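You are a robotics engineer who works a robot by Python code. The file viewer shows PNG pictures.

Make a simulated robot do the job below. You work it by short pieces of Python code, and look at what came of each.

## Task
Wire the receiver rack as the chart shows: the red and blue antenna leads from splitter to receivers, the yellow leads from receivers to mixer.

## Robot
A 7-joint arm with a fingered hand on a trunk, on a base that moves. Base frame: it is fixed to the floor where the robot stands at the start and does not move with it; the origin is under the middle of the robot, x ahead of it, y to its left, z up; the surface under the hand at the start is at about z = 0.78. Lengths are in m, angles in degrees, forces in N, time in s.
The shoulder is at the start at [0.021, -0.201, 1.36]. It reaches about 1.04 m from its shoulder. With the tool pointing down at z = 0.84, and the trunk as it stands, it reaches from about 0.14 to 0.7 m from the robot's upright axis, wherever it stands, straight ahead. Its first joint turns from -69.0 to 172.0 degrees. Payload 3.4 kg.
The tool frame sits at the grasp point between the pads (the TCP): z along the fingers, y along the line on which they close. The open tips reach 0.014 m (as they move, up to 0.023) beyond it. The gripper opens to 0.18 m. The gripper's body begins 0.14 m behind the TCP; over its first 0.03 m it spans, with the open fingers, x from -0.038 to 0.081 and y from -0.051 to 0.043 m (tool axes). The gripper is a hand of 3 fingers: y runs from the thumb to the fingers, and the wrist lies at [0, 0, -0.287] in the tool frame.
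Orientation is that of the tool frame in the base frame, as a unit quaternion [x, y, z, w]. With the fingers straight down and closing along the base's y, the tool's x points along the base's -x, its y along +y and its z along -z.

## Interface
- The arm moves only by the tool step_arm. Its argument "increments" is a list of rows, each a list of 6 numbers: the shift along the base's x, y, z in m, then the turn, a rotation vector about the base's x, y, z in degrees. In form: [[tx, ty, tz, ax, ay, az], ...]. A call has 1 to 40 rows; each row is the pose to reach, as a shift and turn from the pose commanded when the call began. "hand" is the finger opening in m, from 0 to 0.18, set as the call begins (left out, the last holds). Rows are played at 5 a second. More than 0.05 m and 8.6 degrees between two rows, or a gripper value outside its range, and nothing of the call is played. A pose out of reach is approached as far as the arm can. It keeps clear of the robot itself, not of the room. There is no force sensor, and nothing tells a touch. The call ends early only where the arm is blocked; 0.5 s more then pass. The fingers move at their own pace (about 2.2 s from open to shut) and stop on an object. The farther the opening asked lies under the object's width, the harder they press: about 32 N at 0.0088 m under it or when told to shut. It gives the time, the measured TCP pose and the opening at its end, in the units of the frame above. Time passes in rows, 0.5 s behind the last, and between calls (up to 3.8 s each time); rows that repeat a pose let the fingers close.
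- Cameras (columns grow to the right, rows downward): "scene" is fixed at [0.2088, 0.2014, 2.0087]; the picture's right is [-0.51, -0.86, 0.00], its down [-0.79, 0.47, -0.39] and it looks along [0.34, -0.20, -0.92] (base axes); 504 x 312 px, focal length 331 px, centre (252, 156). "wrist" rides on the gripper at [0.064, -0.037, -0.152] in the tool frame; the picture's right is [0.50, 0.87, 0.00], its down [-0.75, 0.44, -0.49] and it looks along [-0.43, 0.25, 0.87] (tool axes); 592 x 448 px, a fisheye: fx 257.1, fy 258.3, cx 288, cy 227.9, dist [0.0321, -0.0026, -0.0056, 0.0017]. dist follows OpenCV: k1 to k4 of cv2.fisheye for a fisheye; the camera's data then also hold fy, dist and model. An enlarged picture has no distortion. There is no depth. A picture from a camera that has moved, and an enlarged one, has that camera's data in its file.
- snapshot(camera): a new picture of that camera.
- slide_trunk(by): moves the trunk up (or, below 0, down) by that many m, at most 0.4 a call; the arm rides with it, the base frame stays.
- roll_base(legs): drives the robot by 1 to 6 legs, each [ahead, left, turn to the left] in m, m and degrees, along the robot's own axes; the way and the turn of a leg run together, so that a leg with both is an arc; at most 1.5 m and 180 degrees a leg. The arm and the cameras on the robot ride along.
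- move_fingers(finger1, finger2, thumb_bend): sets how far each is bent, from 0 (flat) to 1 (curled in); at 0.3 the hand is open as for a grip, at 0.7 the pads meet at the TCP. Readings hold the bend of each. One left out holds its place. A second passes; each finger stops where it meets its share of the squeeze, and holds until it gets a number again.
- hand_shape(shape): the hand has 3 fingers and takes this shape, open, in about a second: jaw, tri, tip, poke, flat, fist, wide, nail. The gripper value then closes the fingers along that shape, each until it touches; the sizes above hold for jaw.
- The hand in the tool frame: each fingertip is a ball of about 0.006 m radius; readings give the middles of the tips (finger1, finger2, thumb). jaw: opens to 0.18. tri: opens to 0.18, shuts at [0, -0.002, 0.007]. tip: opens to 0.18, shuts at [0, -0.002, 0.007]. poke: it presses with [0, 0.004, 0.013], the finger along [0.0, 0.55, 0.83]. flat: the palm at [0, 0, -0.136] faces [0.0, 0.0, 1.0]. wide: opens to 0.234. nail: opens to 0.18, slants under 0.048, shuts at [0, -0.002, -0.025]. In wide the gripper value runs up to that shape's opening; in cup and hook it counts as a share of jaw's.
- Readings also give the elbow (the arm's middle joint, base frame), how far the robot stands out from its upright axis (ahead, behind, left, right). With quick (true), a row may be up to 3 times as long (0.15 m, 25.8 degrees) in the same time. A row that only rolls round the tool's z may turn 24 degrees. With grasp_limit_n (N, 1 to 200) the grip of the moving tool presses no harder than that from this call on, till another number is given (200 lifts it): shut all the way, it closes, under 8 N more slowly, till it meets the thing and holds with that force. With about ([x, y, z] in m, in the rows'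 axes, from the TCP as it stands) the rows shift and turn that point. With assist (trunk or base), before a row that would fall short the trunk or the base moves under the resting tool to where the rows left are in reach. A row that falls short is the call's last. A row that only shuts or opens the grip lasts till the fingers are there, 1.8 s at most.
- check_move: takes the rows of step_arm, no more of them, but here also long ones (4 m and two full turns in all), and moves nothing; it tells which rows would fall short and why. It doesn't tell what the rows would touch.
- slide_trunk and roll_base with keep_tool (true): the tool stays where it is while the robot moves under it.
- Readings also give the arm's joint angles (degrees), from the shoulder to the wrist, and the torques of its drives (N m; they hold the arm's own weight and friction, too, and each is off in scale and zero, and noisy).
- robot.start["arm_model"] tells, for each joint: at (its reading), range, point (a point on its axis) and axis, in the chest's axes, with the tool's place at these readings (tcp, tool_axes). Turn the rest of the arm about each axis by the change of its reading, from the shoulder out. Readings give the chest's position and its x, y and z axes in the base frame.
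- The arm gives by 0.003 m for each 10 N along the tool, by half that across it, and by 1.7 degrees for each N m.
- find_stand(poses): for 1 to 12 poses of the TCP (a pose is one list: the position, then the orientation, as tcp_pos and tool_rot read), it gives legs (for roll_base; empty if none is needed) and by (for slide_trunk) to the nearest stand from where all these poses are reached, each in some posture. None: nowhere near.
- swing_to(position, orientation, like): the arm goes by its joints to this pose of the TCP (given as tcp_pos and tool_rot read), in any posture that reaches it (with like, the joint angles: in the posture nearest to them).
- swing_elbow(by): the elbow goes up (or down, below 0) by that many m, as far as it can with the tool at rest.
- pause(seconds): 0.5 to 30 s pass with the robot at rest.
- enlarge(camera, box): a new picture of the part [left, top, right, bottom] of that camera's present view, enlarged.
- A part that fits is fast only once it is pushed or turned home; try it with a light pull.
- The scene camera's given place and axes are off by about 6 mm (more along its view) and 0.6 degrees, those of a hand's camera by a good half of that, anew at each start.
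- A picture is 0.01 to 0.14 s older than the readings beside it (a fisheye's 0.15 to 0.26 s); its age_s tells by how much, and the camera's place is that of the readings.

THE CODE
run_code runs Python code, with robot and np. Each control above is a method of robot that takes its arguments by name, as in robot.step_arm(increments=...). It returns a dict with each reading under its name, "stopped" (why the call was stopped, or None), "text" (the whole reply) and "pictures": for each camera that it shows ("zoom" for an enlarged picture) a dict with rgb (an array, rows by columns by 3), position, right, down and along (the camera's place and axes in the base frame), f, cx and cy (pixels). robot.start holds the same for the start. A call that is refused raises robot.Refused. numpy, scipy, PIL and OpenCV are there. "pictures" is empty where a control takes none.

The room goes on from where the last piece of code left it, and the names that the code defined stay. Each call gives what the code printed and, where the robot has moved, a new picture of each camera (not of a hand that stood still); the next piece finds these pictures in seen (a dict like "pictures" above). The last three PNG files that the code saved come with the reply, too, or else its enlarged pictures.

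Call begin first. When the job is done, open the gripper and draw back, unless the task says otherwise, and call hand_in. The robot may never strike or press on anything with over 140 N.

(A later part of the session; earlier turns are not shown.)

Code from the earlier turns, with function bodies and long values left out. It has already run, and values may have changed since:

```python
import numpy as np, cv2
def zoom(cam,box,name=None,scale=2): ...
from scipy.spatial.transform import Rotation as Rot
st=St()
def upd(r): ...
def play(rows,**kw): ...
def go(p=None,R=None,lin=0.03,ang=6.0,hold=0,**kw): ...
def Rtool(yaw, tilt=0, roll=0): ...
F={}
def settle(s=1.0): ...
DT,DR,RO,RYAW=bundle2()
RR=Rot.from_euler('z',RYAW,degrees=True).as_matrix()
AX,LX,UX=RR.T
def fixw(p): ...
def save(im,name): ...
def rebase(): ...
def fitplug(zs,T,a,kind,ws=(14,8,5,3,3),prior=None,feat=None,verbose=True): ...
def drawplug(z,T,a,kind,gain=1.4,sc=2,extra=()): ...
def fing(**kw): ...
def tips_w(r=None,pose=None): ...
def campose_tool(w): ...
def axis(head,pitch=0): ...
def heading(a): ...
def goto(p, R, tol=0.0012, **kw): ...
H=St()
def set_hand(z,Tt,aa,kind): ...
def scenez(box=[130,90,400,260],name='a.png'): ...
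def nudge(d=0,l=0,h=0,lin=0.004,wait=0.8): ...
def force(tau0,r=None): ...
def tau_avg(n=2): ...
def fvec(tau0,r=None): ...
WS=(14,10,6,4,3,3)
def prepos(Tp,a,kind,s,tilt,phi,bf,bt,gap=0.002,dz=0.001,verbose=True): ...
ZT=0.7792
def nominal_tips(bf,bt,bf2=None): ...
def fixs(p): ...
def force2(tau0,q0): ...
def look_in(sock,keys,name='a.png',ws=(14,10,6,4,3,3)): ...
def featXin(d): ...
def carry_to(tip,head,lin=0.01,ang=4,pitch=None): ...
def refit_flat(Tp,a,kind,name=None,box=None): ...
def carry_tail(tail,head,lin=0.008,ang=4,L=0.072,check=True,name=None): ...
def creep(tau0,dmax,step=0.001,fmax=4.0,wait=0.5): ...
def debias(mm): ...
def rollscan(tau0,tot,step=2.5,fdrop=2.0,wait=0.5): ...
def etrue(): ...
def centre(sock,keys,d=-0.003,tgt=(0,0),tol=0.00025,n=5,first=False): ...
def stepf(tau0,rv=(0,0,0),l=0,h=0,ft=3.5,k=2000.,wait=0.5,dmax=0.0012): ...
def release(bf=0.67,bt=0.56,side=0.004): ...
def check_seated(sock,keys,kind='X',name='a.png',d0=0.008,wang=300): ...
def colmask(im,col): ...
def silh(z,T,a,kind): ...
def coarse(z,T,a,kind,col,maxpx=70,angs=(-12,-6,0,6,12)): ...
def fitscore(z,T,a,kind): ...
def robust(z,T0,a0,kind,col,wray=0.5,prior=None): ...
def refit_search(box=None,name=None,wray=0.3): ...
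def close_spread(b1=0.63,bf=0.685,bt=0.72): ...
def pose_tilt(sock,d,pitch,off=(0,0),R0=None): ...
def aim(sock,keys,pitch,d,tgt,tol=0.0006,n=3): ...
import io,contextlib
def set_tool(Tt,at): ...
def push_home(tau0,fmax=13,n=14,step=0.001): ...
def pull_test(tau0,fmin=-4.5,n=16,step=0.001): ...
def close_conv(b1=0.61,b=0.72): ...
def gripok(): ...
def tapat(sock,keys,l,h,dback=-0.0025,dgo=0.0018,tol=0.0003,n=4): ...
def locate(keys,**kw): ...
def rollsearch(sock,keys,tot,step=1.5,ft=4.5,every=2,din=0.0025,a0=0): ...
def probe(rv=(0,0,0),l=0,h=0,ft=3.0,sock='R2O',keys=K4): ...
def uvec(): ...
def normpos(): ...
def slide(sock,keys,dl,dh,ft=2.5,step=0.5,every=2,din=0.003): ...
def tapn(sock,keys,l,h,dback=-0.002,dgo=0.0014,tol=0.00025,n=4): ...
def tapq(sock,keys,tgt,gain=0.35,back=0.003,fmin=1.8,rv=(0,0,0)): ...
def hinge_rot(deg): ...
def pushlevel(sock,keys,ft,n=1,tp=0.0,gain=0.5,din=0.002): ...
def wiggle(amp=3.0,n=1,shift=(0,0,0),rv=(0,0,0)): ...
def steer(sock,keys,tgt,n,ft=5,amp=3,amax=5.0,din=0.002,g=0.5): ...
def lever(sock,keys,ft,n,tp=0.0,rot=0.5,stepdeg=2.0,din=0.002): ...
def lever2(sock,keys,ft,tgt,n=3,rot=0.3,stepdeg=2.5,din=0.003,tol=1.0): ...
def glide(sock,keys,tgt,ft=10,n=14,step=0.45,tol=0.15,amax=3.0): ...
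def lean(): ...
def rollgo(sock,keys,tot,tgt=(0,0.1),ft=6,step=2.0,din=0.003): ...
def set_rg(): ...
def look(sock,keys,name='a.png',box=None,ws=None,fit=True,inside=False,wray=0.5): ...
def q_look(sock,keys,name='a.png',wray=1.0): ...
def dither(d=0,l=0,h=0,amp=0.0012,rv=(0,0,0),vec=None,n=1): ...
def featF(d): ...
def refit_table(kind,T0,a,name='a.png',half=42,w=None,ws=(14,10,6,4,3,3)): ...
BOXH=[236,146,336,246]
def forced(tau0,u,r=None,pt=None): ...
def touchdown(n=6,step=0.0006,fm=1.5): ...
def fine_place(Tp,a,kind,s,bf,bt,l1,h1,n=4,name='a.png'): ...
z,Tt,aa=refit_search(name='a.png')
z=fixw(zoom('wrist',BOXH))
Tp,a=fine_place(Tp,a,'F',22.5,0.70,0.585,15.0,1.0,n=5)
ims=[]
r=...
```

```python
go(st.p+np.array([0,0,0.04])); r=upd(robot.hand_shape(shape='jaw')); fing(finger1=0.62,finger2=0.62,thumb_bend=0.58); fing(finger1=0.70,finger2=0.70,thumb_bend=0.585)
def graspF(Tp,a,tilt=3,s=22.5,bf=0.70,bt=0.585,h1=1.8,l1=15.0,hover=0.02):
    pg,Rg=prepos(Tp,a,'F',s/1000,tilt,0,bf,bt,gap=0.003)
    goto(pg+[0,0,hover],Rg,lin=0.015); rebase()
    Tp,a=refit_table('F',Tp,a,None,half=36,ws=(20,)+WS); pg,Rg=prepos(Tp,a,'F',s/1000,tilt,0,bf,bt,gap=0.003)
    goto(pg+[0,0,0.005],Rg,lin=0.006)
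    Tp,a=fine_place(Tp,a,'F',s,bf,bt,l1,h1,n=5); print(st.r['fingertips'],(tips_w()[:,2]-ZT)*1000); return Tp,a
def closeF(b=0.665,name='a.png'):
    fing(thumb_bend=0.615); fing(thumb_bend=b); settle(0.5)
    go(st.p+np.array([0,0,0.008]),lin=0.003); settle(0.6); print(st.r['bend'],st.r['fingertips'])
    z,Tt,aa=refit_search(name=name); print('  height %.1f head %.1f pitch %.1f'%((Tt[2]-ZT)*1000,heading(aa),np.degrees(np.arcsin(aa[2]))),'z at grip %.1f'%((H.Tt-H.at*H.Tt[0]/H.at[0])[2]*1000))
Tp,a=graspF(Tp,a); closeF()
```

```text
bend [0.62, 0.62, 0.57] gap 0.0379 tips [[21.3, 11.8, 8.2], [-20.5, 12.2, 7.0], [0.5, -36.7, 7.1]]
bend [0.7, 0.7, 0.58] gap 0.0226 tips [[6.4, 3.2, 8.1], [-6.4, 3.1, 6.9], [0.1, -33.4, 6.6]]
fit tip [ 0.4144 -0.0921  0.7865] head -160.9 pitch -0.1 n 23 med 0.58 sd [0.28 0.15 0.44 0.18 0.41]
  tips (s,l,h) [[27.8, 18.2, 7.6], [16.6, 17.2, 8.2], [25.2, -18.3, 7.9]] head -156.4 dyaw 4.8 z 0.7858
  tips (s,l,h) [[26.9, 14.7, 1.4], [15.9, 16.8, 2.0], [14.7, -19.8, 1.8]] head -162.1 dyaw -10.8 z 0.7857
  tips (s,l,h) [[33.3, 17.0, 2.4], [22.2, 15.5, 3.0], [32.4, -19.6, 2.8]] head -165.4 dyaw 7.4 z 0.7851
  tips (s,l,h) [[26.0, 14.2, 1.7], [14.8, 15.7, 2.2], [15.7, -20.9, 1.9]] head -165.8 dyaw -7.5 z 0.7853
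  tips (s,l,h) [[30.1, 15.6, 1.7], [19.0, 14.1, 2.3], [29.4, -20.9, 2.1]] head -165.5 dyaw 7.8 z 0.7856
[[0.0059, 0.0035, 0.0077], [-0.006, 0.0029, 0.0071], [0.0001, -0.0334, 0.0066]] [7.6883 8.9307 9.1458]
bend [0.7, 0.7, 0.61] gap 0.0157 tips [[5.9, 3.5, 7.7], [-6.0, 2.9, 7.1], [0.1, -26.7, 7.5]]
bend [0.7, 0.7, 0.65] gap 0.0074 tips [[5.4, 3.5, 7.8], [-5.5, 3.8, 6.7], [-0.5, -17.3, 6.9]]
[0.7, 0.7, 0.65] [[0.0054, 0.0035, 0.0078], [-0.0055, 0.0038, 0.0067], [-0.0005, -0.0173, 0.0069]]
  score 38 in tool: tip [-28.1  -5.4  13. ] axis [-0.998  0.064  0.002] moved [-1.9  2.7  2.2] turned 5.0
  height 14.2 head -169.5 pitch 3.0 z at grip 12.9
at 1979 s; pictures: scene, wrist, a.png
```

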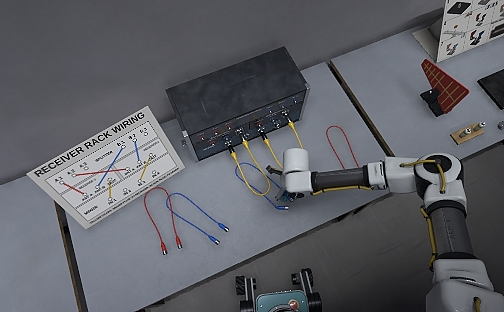

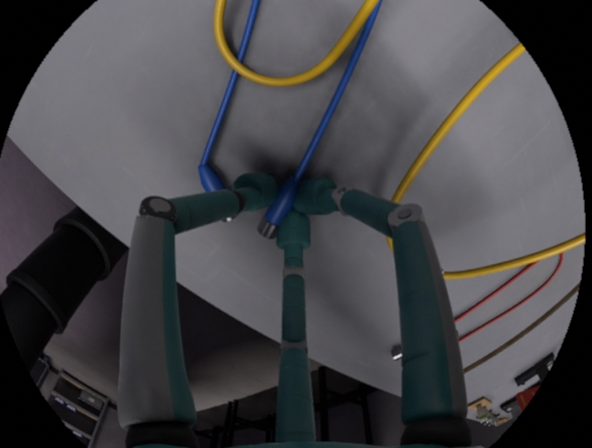

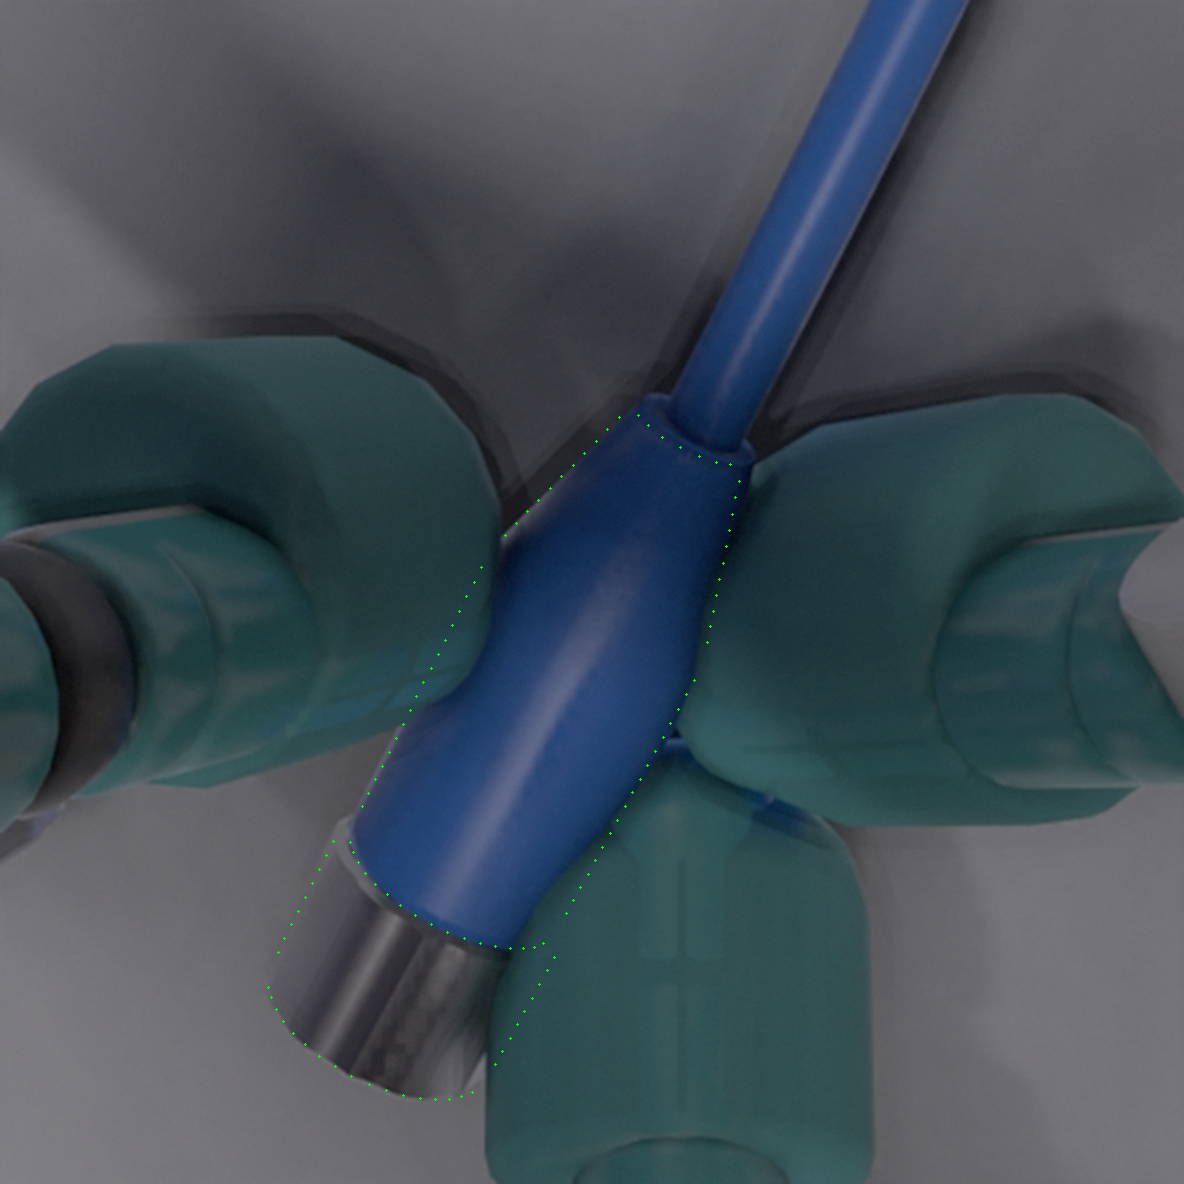

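```python
def fine_place(Tp,a,kind,s,bf,bt,l1,h1,n=4,name='a.png'):
    nt=nominal_tips(bf,bt)
    for it in range(n):
        z=fixw(zoom('wrist',BOXH)); h=ZT+(0.0093 if kind=='X' else 0.0066)
        Tp,a=fitplug([z],Tp,a,kind,ws=(20,)+WS,prior=lambda T,a:[(T[2]-h)*1000*3,a[2]*100],verbose=False); set_hand(z,Tp,a,kind)
        a0=axis(heading(a)); p,R=campose_tool(z); l=np.cross([0,0,1],a0)
        rel_=np.array([[-(t-Tp)@a0,(t-Tp)@l,t[2]-Tp[2]] for t in p+R.apply(nt)])*1000
        dyaw=(heading(a)-heading(R.apply([-1,0,0]))+180)%360-180
        print('  tips (s,l,h)',rel_.round(1).tolist(),'head %.1f dyaw %.1f z %.4f sc %.0f'%(heading(a),dyaw,Tp[2],fitscore(z,Tp,a,kind)))
        dl=l1-rel_[:2,1].mean(); dh=h1-rel_[:,2].min(); ds=s-(rel_[2,0]+rel_[:2,0].mean())/2
        if (abs(dl)<1 and abs(dh)<0.5 and abs(ds)<1.2 and abs(dyaw)<3) or it==n-1: break
        if dh<-1.5: dh+=0.7
        dR=Rot.from_euler('z',dyaw if abs(dyaw)>1.5 else 0,degrees=True); C=st.p+st.R.apply([0,-0.01,0.007]); Rn=dR*st.R
        pn=C+dR.apply(st.p-C)+l*dl/1000-a0*ds/1000
        if np.hypot(dl,ds)>2.5: go(pn,Rn,lin=0.004)
        go(pn+np.array([0,0,dh/1000]),Rn,lin=0.002); settle(0.8)
    if name: save(drawplug(z,Tp,a,kind),name)
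    return Tp,a
def relook(Tp,a,maxpx=80):
    z=fixw(zoom('wrist',BOXH)); Tp=np.array([Tp[0],Tp[1],ZT+0.0066]); a=axis(heading(a)); return coarse(z,Tp,a,'F',H.col,maxpx=maxpx)
Tw=st.p+st.R.apply(H.Tt); aw=st.R.apply(H.at)
go(st.p-np.array([0,0,0.005]),lin=0.003); fing(finger1=0.70,finger2=0.70,thumb_bend=0.585); go(st.p+np.cross([0,0,1],aw)*0.003+[0,0,0.001]); settle(0.6)
Tp,a=relook(Tw,aw); Tp,a=fine_place(Tp,a,'F',23,0.70,0.585,15.0,1.6,n=6); print(st.r['fingertips'],(tips_w()[:,2]-ZT)*1000)
closeF(0.65)
```

```text
bend [0.7, 0.7, 0.58] gap 0.0229 tips [[6.2, 2.9, 8.1], [-6.0, 2.7, 8.4], [0.3, -33.9, 7.0]]
  tips (s,l,h) [[31.9, 18.5, 6.3], [20.7, 17.8, 6.9], [28.5, -17.9, 6.7]] head -169.8 dyaw 3.5 z 0.7857 sc 96
  tips (s,l,h) [[28.9, 15.4, 3.1], [17.7, 15.5, 3.7], [23.3, -20.7, 3.6]] head -169.7 dyaw -0.0 z 0.7858 sc 73
  tips (s,l,h) [[28.2, 14.5, 2.0], [17.0, 14.5, 2.6], [22.6, -21.6, 2.5]] head -169.6 dyaw 0.0 z 0.7856 sc 62
[[0.0048, 0.0029, 0.0067], [-0.006, 0.0027, 0.0084], [0.0003, -0.0339, 0.007]] [7.7285 6.6341 7.8631]
bend [0.7, 0.7, 0.61] gap 0.0153 tips [[5.4, 3.3, 7.5], [-6.0, 2.7, 8.4], [-0.2, -26.9, 7.6]]
bend [0.69, 0.7, 0.65] gap 0.0081 tips [[6.5, 4.3, 8.0], [-6.1, 3.6, 8.5], [-0.5, -18.1, 7.7]]
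[0.69, 0.7, 0.65] [[0.0059, 0.004, 0.0089], [-0.0061, 0.0036, 0.0085], [-0.0005, -0.0181, 0.0077]]
  score 51 in tool: tip [-22.4  -7.1  10.9] axis [-0.999  0.02   0.026] moved [ 0.   4.2 -0. ] turned 2.1
  height 13.5 head -168.6 pitch 1.7 z at grip 10.3
at 1989 s; pictures: scene, wrist, a.png
```

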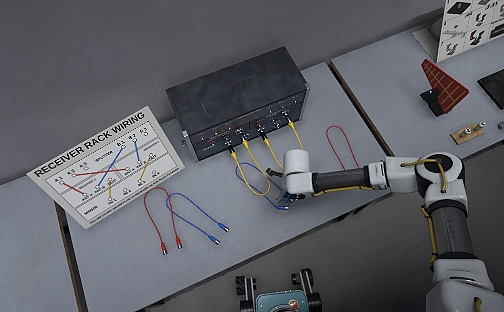

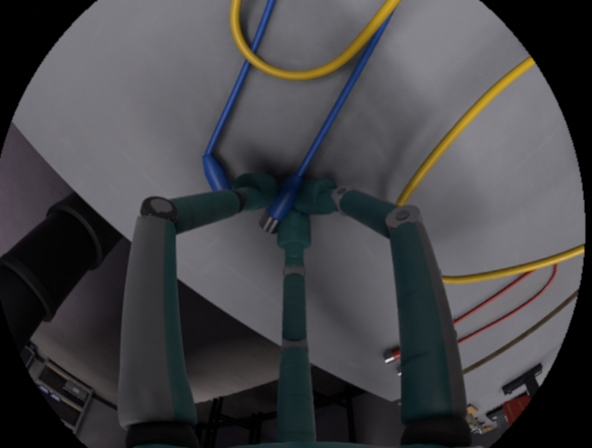

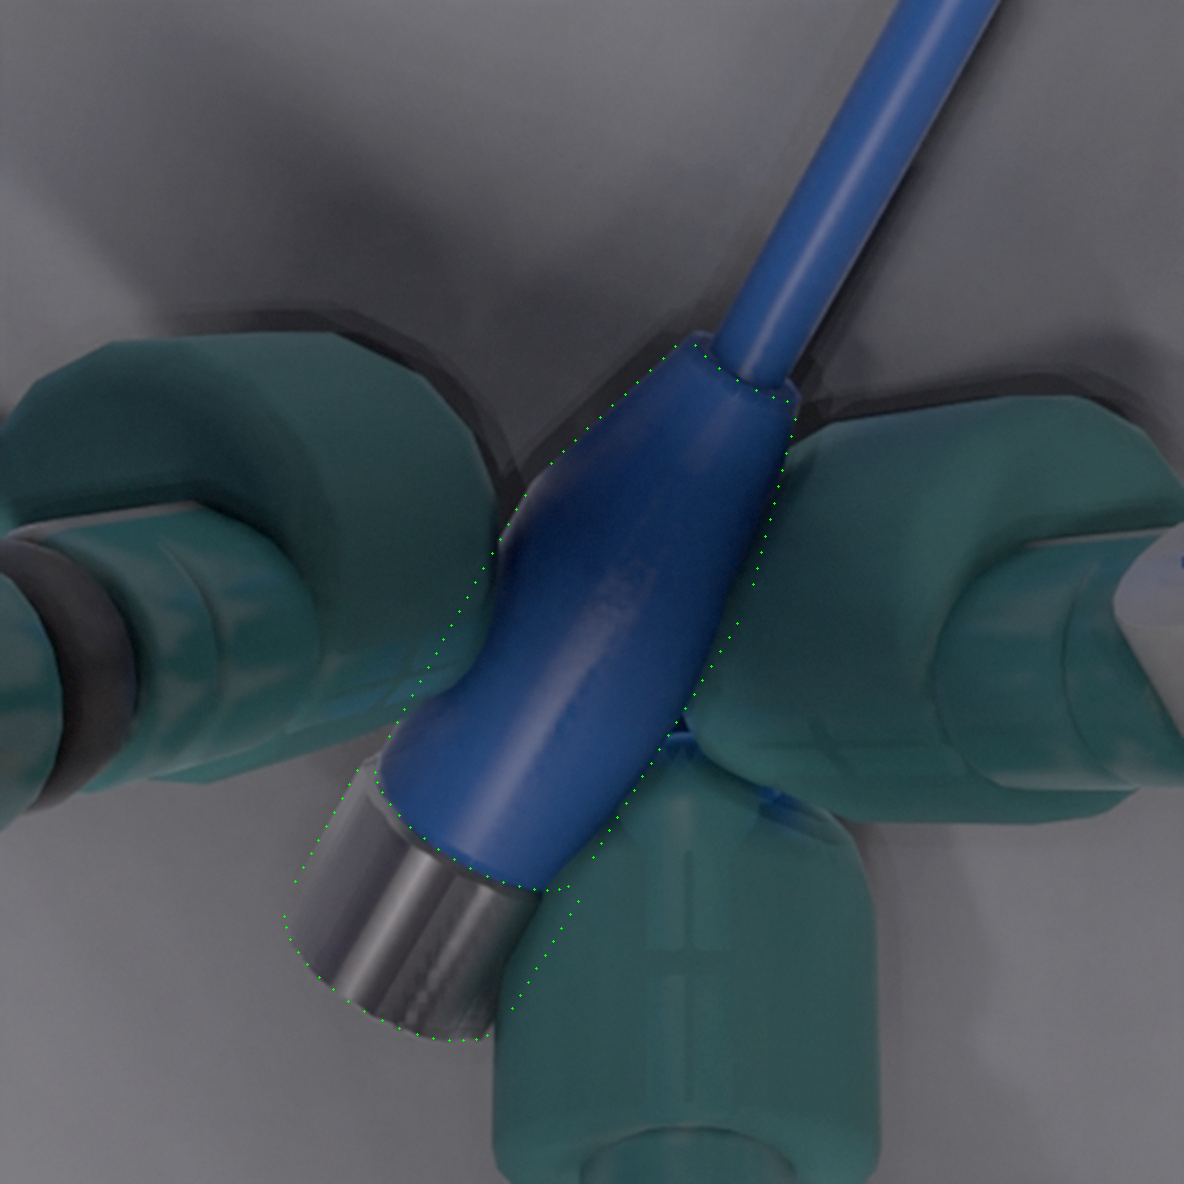

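```python
print(st.p+st.R.apply(H.Tt-H.at*0.044))
ok=carry_tail([0.435,-0.10,ZT+0.03],-155,L=0.044)
if ok: ok=carry_tail([0.415,-0.15,ZT+0.055],-120,L=0.044)
if ok: ok=carry_tail([0.43,-0.20,ZT+0.085],-80,L=0.044,name='a.png')
scenez([190,100,420,240],'c.png')
```

```text
[ 0.4548 -0.0808  0.7912]
  score 51 in tool: tip [-22.3  -7.2  10.5] axis [-1.     0.016  0.021] moved [ 0.1 -0.1 -0.4] turned 0.4
  bend [0.69, 0.7, 0.65] 0.0082 q [  74.   29. -115.  104.   68.  -66.  124.]
  score 45 in tool: tip [-22.9  -7.3  11. ] axis [-1.     0.004 -0.013] moved [-0.6 -0.   0.5] turned 2.1
  bend [0.69, 0.7, 0.65] 0.0082 q [  80.   35. -120.  107.   70.  -63.   87.]
  score 56 in tool: tip [-22.8  -7.4  10.4] axis [-1.    -0.    -0.027] moved [ 0.1 -0.1 -0.5] turned 0.8
  bend [0.69, 0.7, 0.65] 0.0082 q [  87.   36. -123.  104.   75.  -59.   40.]
at 1998 s; pictures: scene, wrist, a.png, c.png
```

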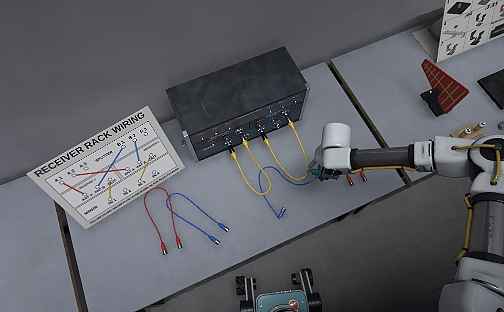

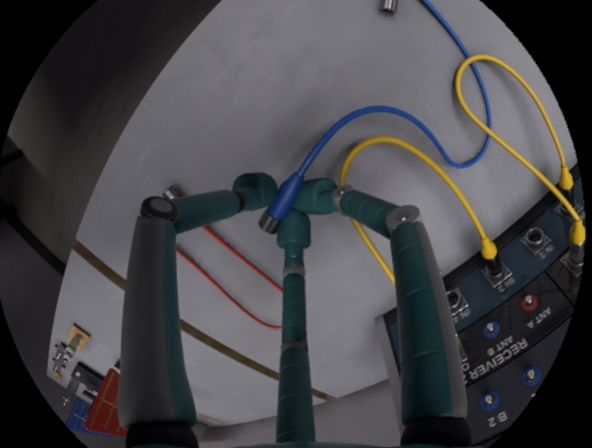

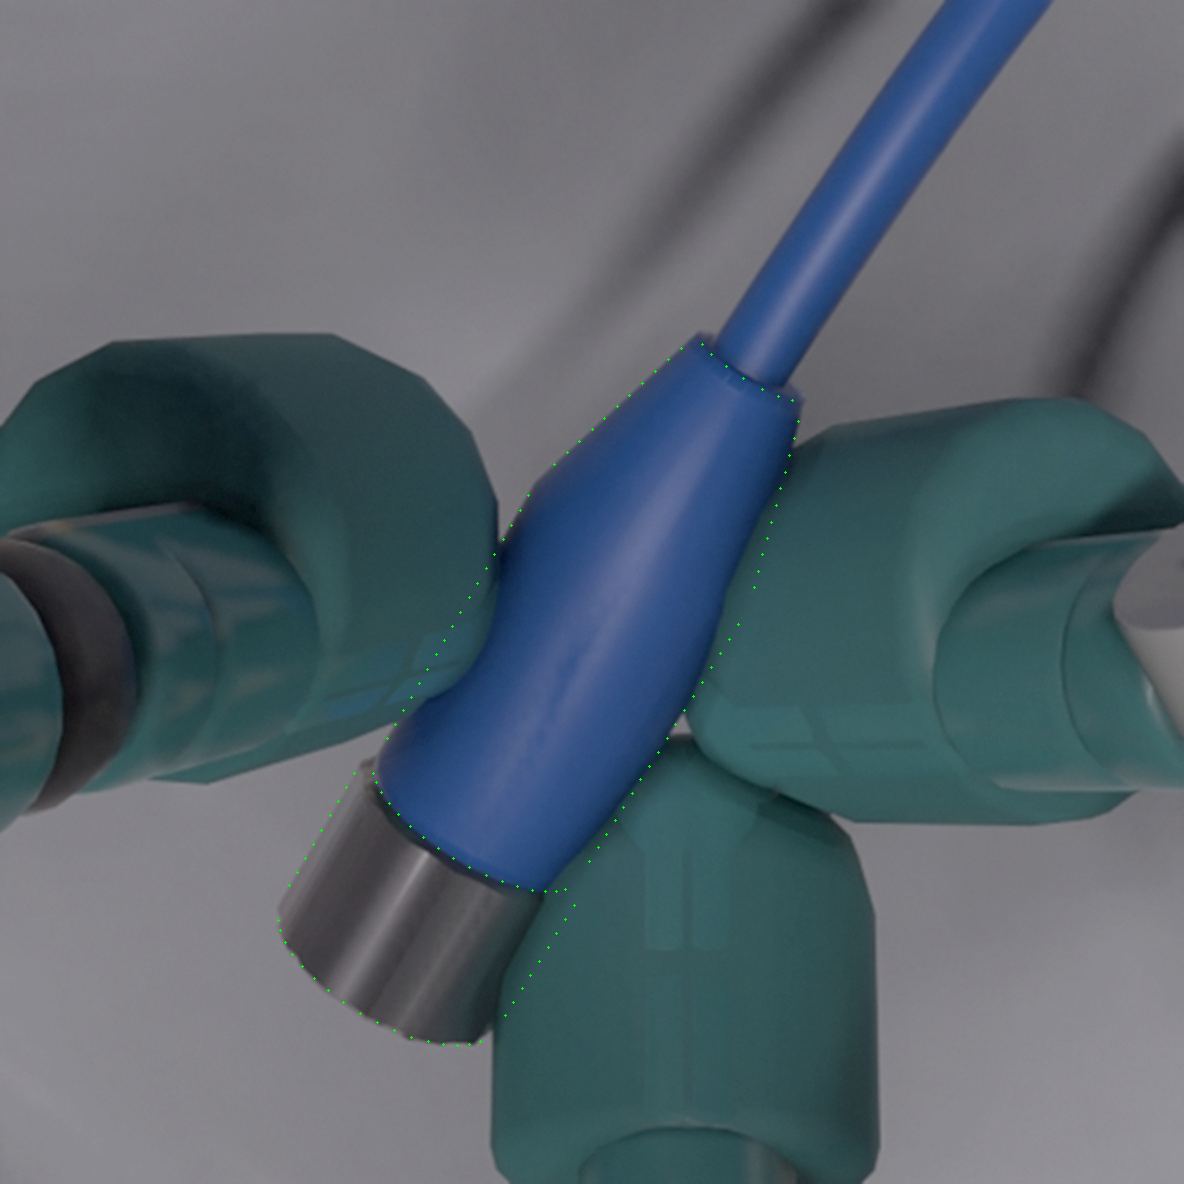

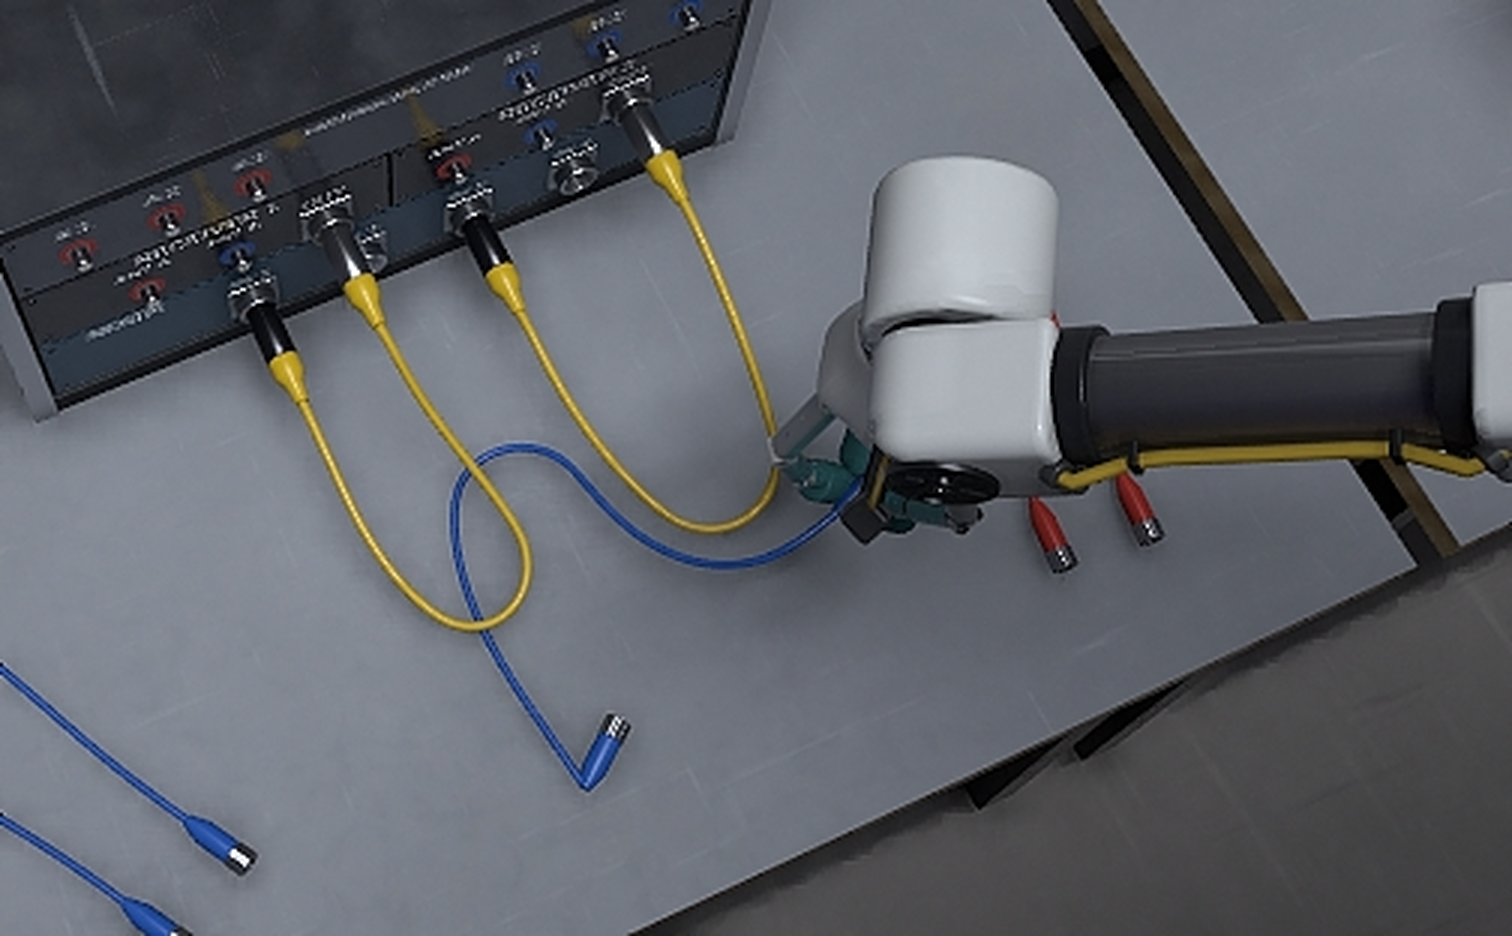

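```python
z=zoom('wrist',[368,0,408,30],'b.png')
ok=carry_tail([0.49,-0.205,ZT+0.11],-42,L=0.044)
if ok: ok=carry_tail([0.565,-0.165,ZT+0.125],-10,L=0.044)
scenez([190,100,420,240],'c.png')
```

```text
score 60 in tool: tip [-22.9  -7.4  10.1] axis [-0.999 -0.002 -0.053] moved [-0.1 -0.  -0.4] turned 1.5
  bend [0.69, 0.7, 0.65] 0.0083 q [  88.   29. -121.   94.   82.  -58.   -4.]
  score 50 in tool: tip [-22.8  -7.3   9.5] axis [-0.998  0.004 -0.067] moved [ 0.1  0.1 -0.5] turned 0.9
  bend [0.69, 0.7, 0.65] 0.008 q [  86.   18. -116.   80.   89.  -61.  -41.]
at 2004 s; pictures: scene, wrist, b.png, c.png
```

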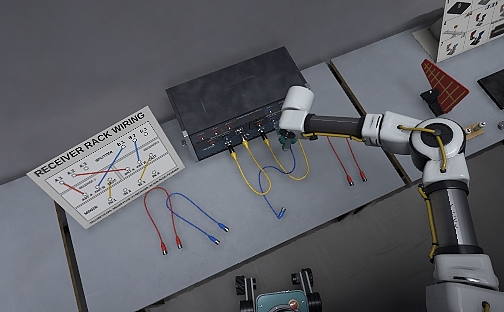

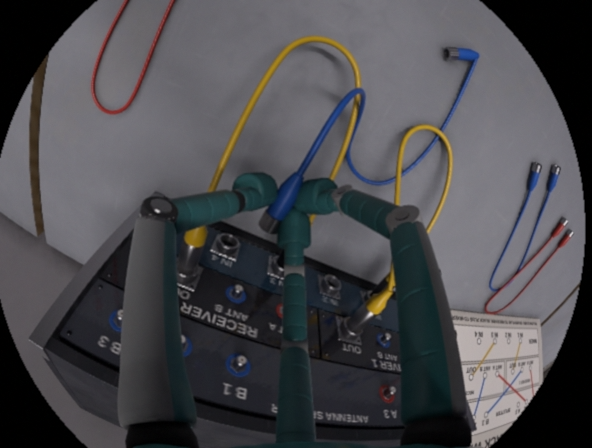

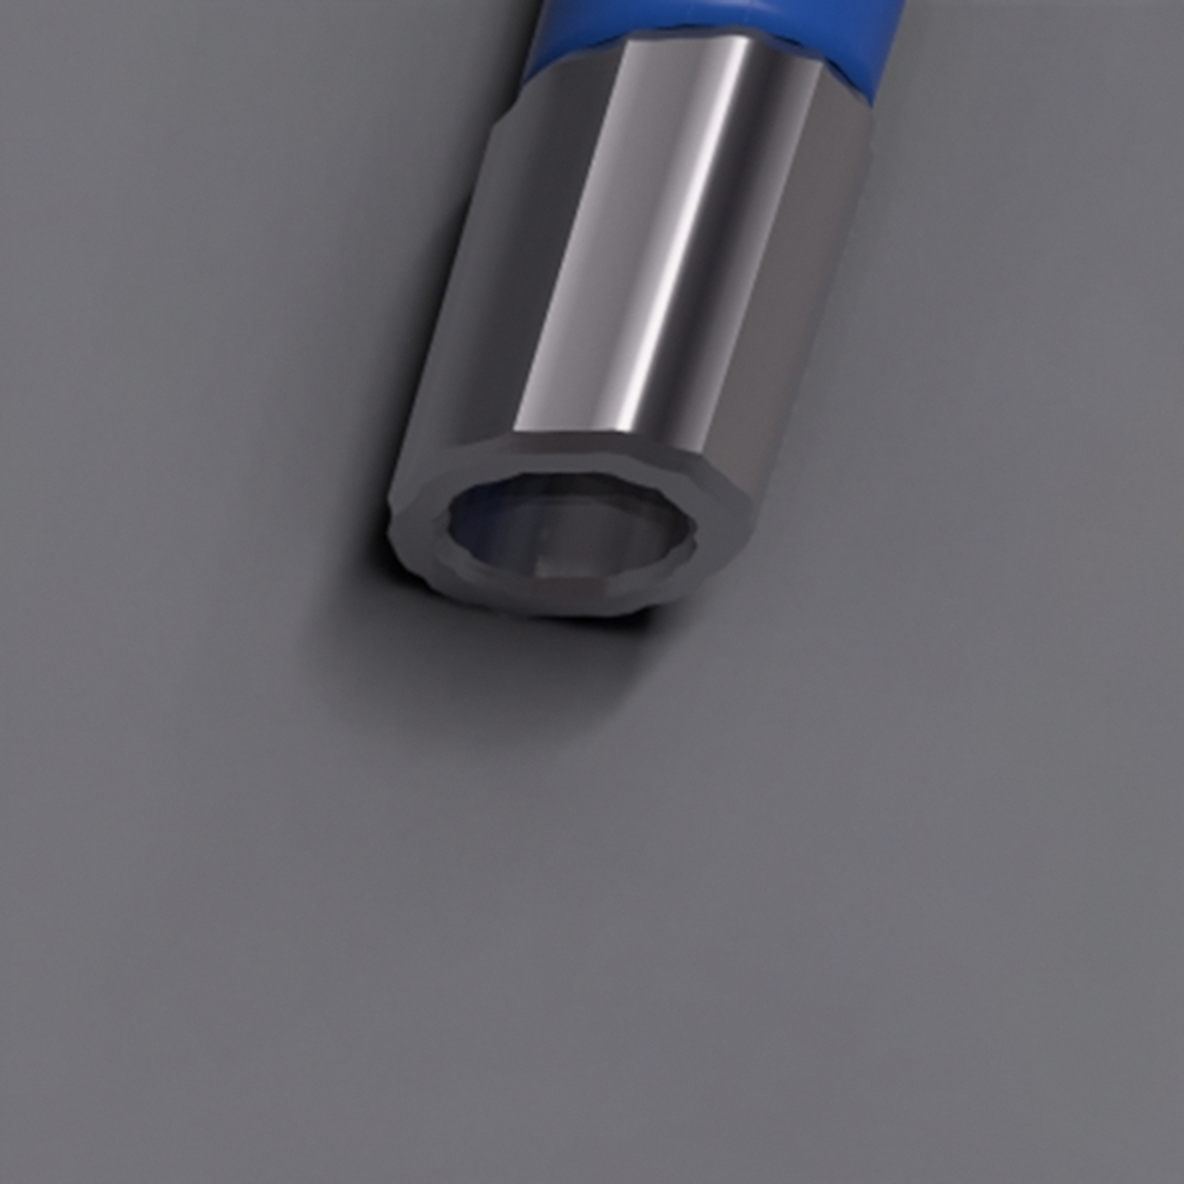

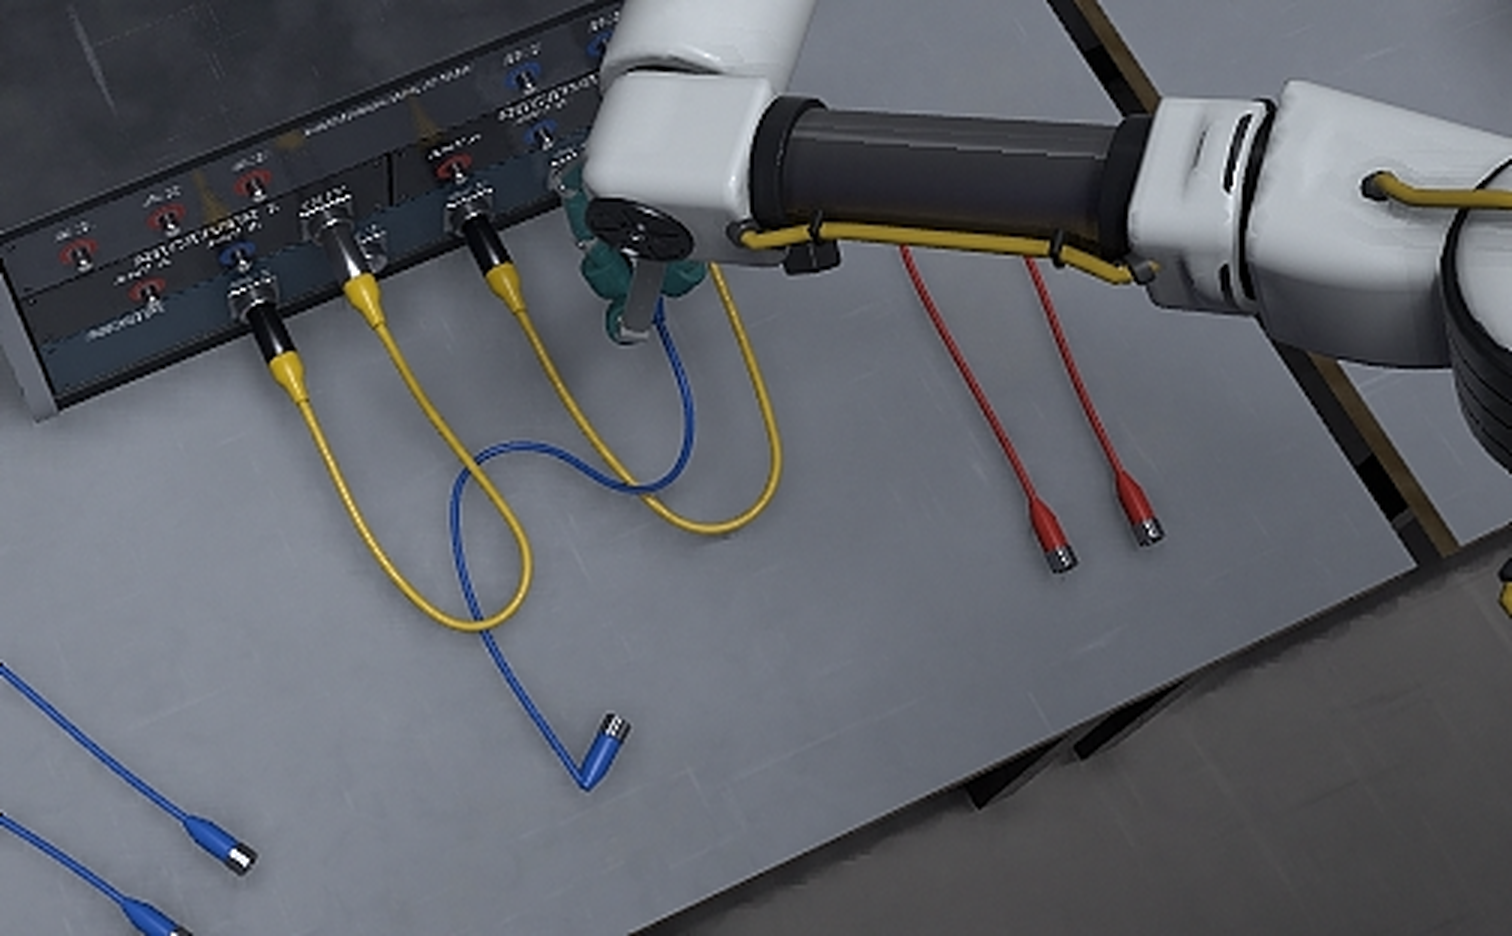

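```python
def pose_hand(sock,d,tilt,off=(0,0),lean=0):
    R=Rot.from_rotvec(-AX*np.radians(lean))*Rtool(RYAW,tilt)
    a=RR.T@R.apply(H.at); R=Rot.from_euler('z',-np.arctan2(a[1],a[0]))*R
    return F[sock]+AX*d+LX*off[0]+UX*off[1]-R.apply(H.Tt),R
KB=['R2A','B1','B2','B3']
p,R=pose_hand('R2B',-0.045,26,(0.003,0.012)); go(p,R,lin=0.01,ang=4); settle(0.6); rebase(); refit_search()
p,R=pose_hand('R2B',-0.012,26,(0,0)); go(p,R,lin=0.006); settle(0.8)
H.bias=0; H.rg=None; look('R2B',KB,'a.png'); print(H.Tt,H.at)
```

```text
score 47 in tool: tip [-22.4  -7.4  10.9] axis [-1.     0.011  0.028] moved [ 0.4 -0.1  1.4] turned 5.5
  true (d,l,h) [-10.76  -0.76   2.06] yaw -0.2 pitch 23.4 | shift [-0.07 -0.09 -0.03] turn 0.5 score 39
[-0.0223 -0.0075  0.011 ] [-0.9993  0.0078  0.0353]
at 2009 s; pictures: scene, wrist, a.png
```

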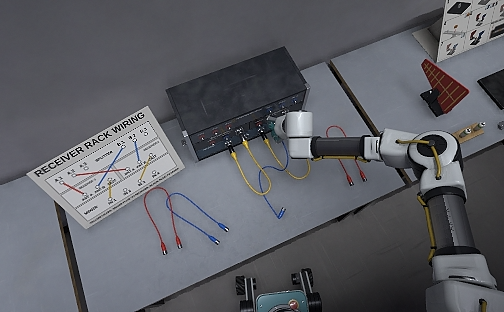

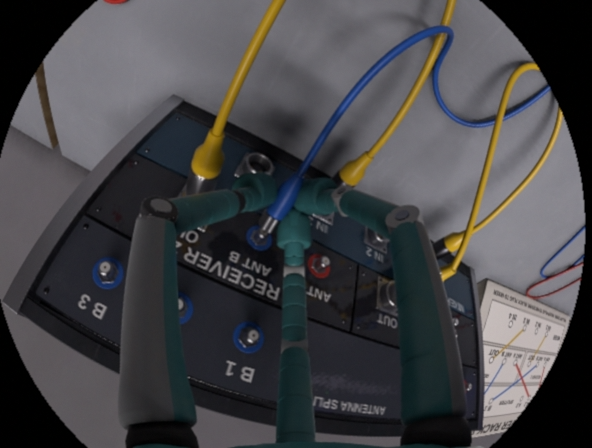

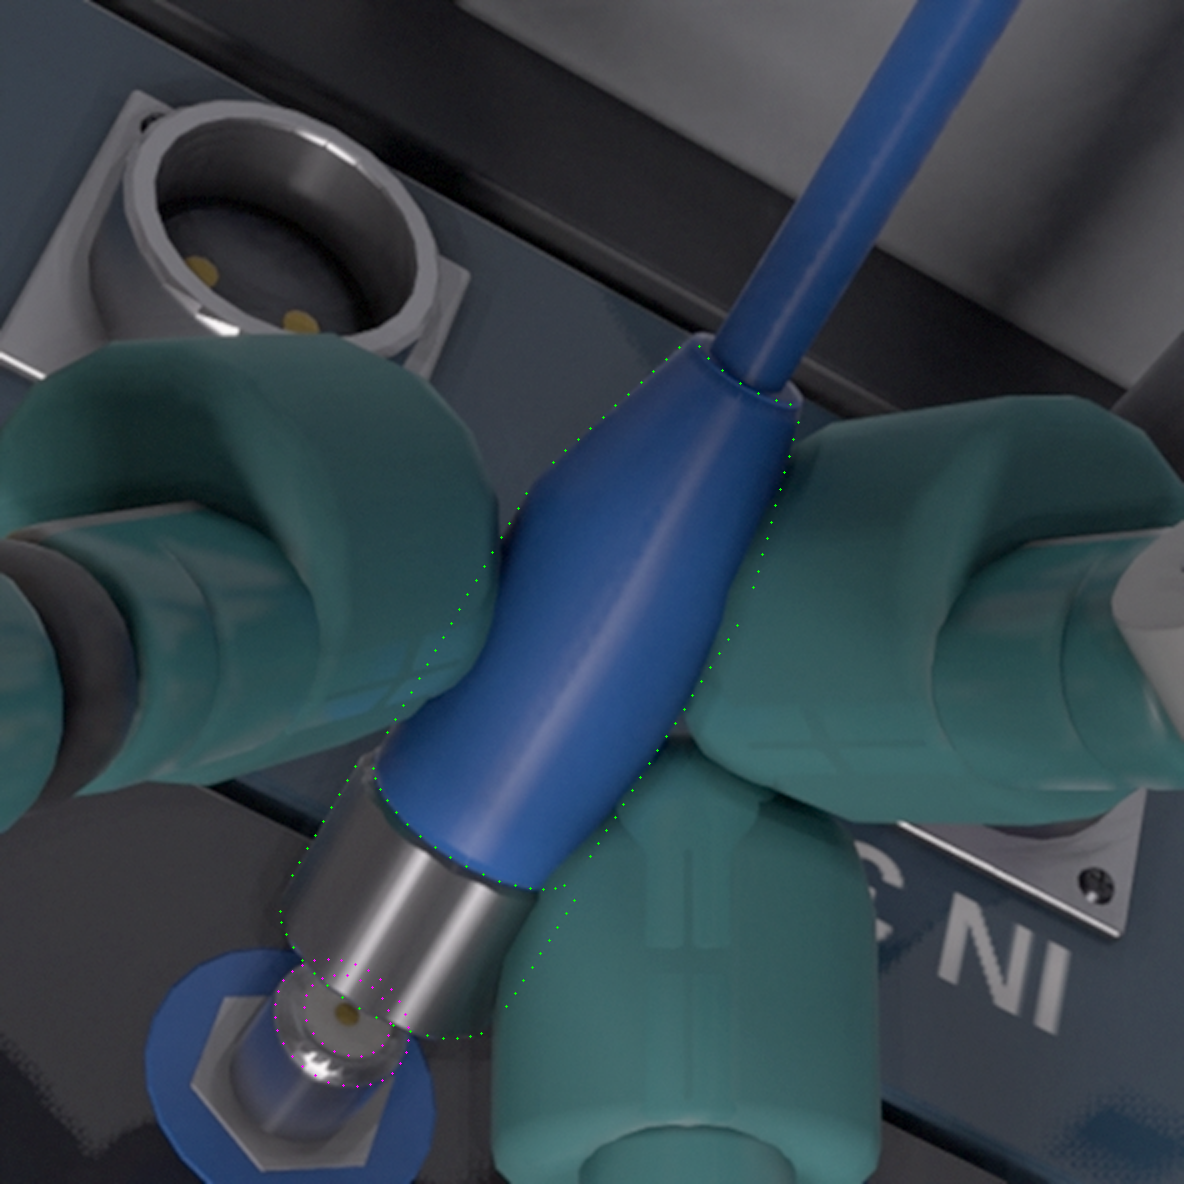

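```python
H.sg=0.0225; set_rg(); BOXH=[232,158,332,258]
def aimF(sock,keys,d,tgt,tol=0.0005,n=4):
    for i in range(n):
        with contextlib.redirect_stdout(io.StringIO()): look(sock,keys,None)
        e=etrue(); dl,dh=tgt[0]-e[1],tgt[1]-e[2]; print('   aim',(e*1000).round(2),np.degrees(np.arcsin(H.al[1:])).round(1),H.loc.count(':')*H.ccok,round(H.sc))
        if (np.hypot(dl,dh)<tol and abs(e[0]-d)<0.0012) or i==n-1: break
        k=1.0 if i==0 else 0.7
        p=st.p+RR@np.array([d-e[0],dl*k,dh*k]); q=p-AX*0.003
        play([(q,st.R),(q,st.R),(p-AX*0.0015,st.R),(p,st.R)]); settle(0.8)
aimF('R2B',KB,-0.005,(0,-0.0015)); tau0=tau_avg(3)
for i in range(12):
    e=etrue(); nudge(d=0.0008,l=(0-e[1])*0.4,h=(-0.0015-e[2])*0.4,wait=0.6); q_look('R2B',KB)
    if force(tau0)>1.3 or etrue()[0]>0.003: break
```

```text
aim [-10.81  -0.7    2.25] [-0.2 24.5] 3 45
   aim [-5.25 -0.13 -1.37] [-0.2 24.5] 3 39
e [-5.25 -0.18 -1.36] norm [ 0.86 -5.18] y/p [-0.2 23.7] F 0.1 fv [ 0.3  0.1 -0.4] eff 1.6 cc 3 sc 40 fx [5.9, -6.0]
e [-4.89 -0.09 -1.7 ] norm [ 0.88 -5.26] y/p [-0.2 23.7] F 0.1 fv [ 0.7 -0.  -0.7] eff 1.6 cc 3 sc 39 fx [5.9, -4.3]
e [-3.5  -0.26 -1.51] norm [ 0.45 -4.06] y/p [-0.2 23.6] F -0.1 fv [ 0.1 -0.1 -0.1] eff 1.8 cc 3 sc 39 fx [5.9, -4.3]
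e [-1.96  0.38 -1.32] norm [ 0.77 -2.75] y/p [-0.3 23.7] F 0.2 fv [ 0.4 -0.1 -0.3] eff 1.6 cc 3 sc 37 fx [5.9, -5.0]
e [-0.76 -0.08 -1.8 ] norm [ 0.07 -2.36] y/p [-0.3 23.7] F 0.3 fv [-0.   0.2  0.3] eff 1.7 cc 3 sc 41 fx [5.9, -5.0]
e [-0.76 -0.03 -1.75] norm [ 0.12 -2.3 ] y/p [-0.3 23.7] F 0.2 fv [ 1. -0. -1.] eff 1.7 cc 3 sc 38 fx [5.9, -5.0]
e [ 0.65 -0.46 -1.21] norm [-0.58 -0.73] y/p [-0.7 23.2] F 0.0 fv [-0.3  0.1  0.4] eff 2.2 cc 3 sc 40 fx [5.9, -5.0]
e [ 0.56 -0.23  0.16] norm [-0.34  0.57] y/p [-1.4 26.6] F 0.6 fv [ 1.3  0.6 -1.3] eff -1.6 cc 3 sc 43 fx [5.9, -5.9]
e [ 0.65 -0.12  0.05] norm [-0.25  0.52] y/p [-1.3 27.9] F -0.7 fv [ 0.6  0.6 -2.1] eff -3.0 cc 3 sc 41 fx [5.9, -5.9]
e [ 0.88 -0.07 -0.22] norm [-0.24  0.42] y/p [-1.7 29.6] F 1.6 fv [ 3.6  0.8 -3.1] eff -5.1 cc 3 sc 44 fx [5.9, -5.1]
at 2023 s; pictures: scene, wrist, a.png
```

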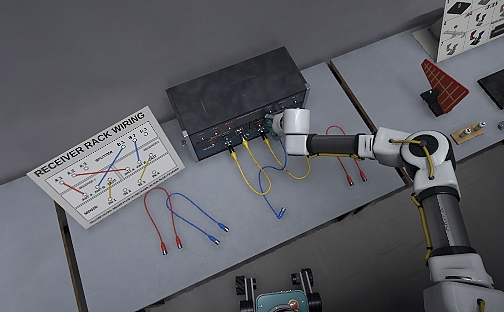

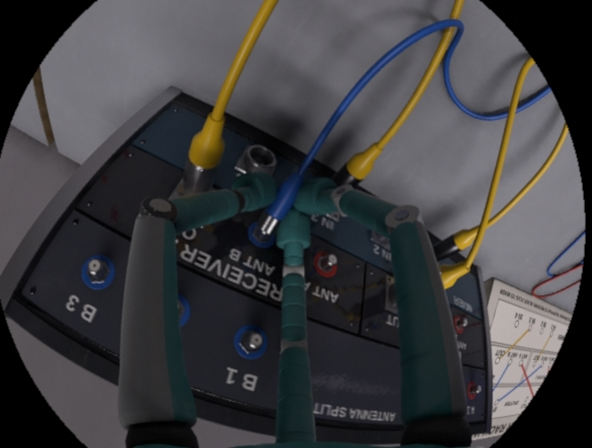

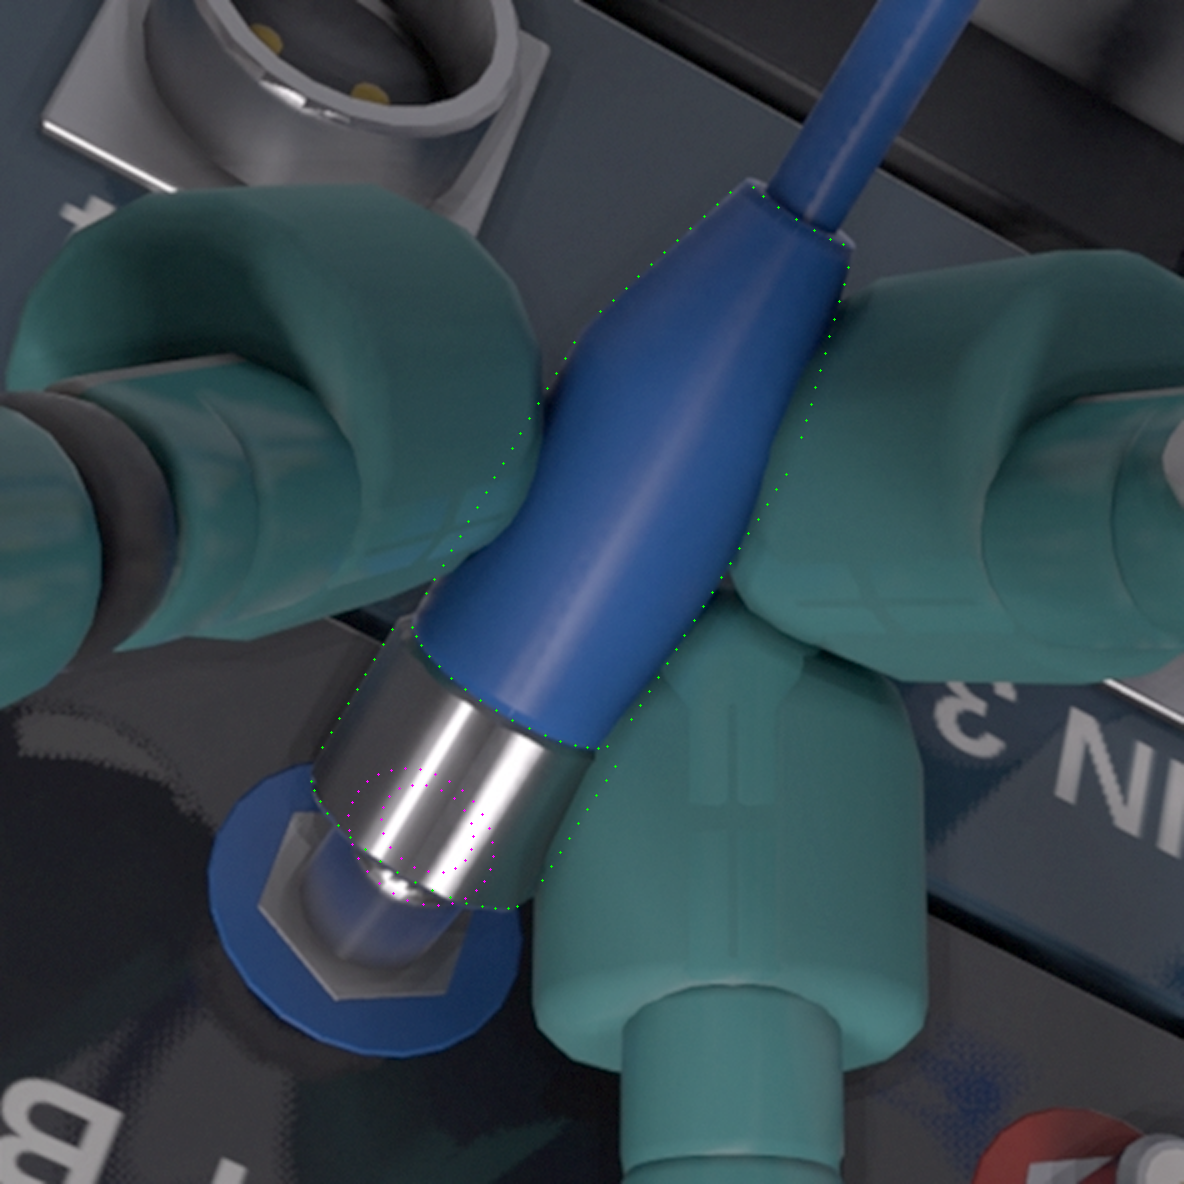

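```python
def fax(): return 0.5*(force(tau0)+fvec(tau0)[0])
def raise_level(sock,keys,n,ft=2.0,step=0.0012,amp=0.0005,tp=0.0):
    for i in range(n):
        al=np.degrees(np.arcsin(H.al[1:])); f=fax()
        if al[1]<tp+1: return 2
        dd=float(np.clip((ft-f)/2500,-0.0006,0.0005))
        dither(d=dd,l=float(np.clip(np.radians(al[0])*0.012,-0.0004,0.0004)),h=min(step,np.radians(al[1]-tp)*0.023),amp=amp); e,al=q_look(sock,keys)
        if e[2]>0.003 or abs(e[1])>0.002 or H.sc<20: return -1
    return 0
r=raise_level('R2B',KB,7)
```

```text
e [ 0.75 -0.08  0.06] norm [-0.22  0.6 ] y/p [-0.9 28.2] F 1.9 fv [ 2.7 -0.1 -0.9] eff -3.4 cc 3 sc 41 fx [5.9, -5.1]
e [ 1.06 -0.23  0.09] norm [-0.45  0.86] y/p [ 0.3 26.4] F 1.7 fv [ 3.1 -0.3 -1.5] eff -1.4 cc 3 sc 40 fx [5.9, -5.1]
e [ 1.26 -0.18  0.03] norm [-0.43  0.96] y/p [ 0.1 23.1] F 3.5 fv [ 4.3 -0.5 -0.7] eff 2.1 cc 3 sc 44 fx [5.9, -5.1]
e [ 1.27 -0.29  0.36] norm [-0.54  1.29] y/p [-0.6 20.9] F 2.0 fv [ 2.6 -0.6 -0.4] eff 4.6 cc 3 sc 46 fx [5.9, -5.1]
e [ 1.46 -0.14  0.49] norm [-0.44  1.58] y/p [ 0.4 18.1] F 1.9 fv [ 3.  -1.1 -0.6] eff 7.6 cc 4 sc 48 fx [5.9, -5.1]
e [ 1.5  -0.22  0.48] norm [-0.52  1.61] y/p [-0.6 16.1] F 3.2 fv [ 3.8 -0.3 -0.5] eff 9.8 cc 4 sc 47 fx [5.9, -5.1]
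e [ 1.36 -0.31  0.64] norm [-0.58  1.67] y/p [ 0.2 13.2] F 3.0 fv [ 3.5 -0.4 -0.4] eff 12.7 cc 4 sc 49 fx [5.9, -5.1]
at 2036 s; pictures: scene, wrist, a.png
```

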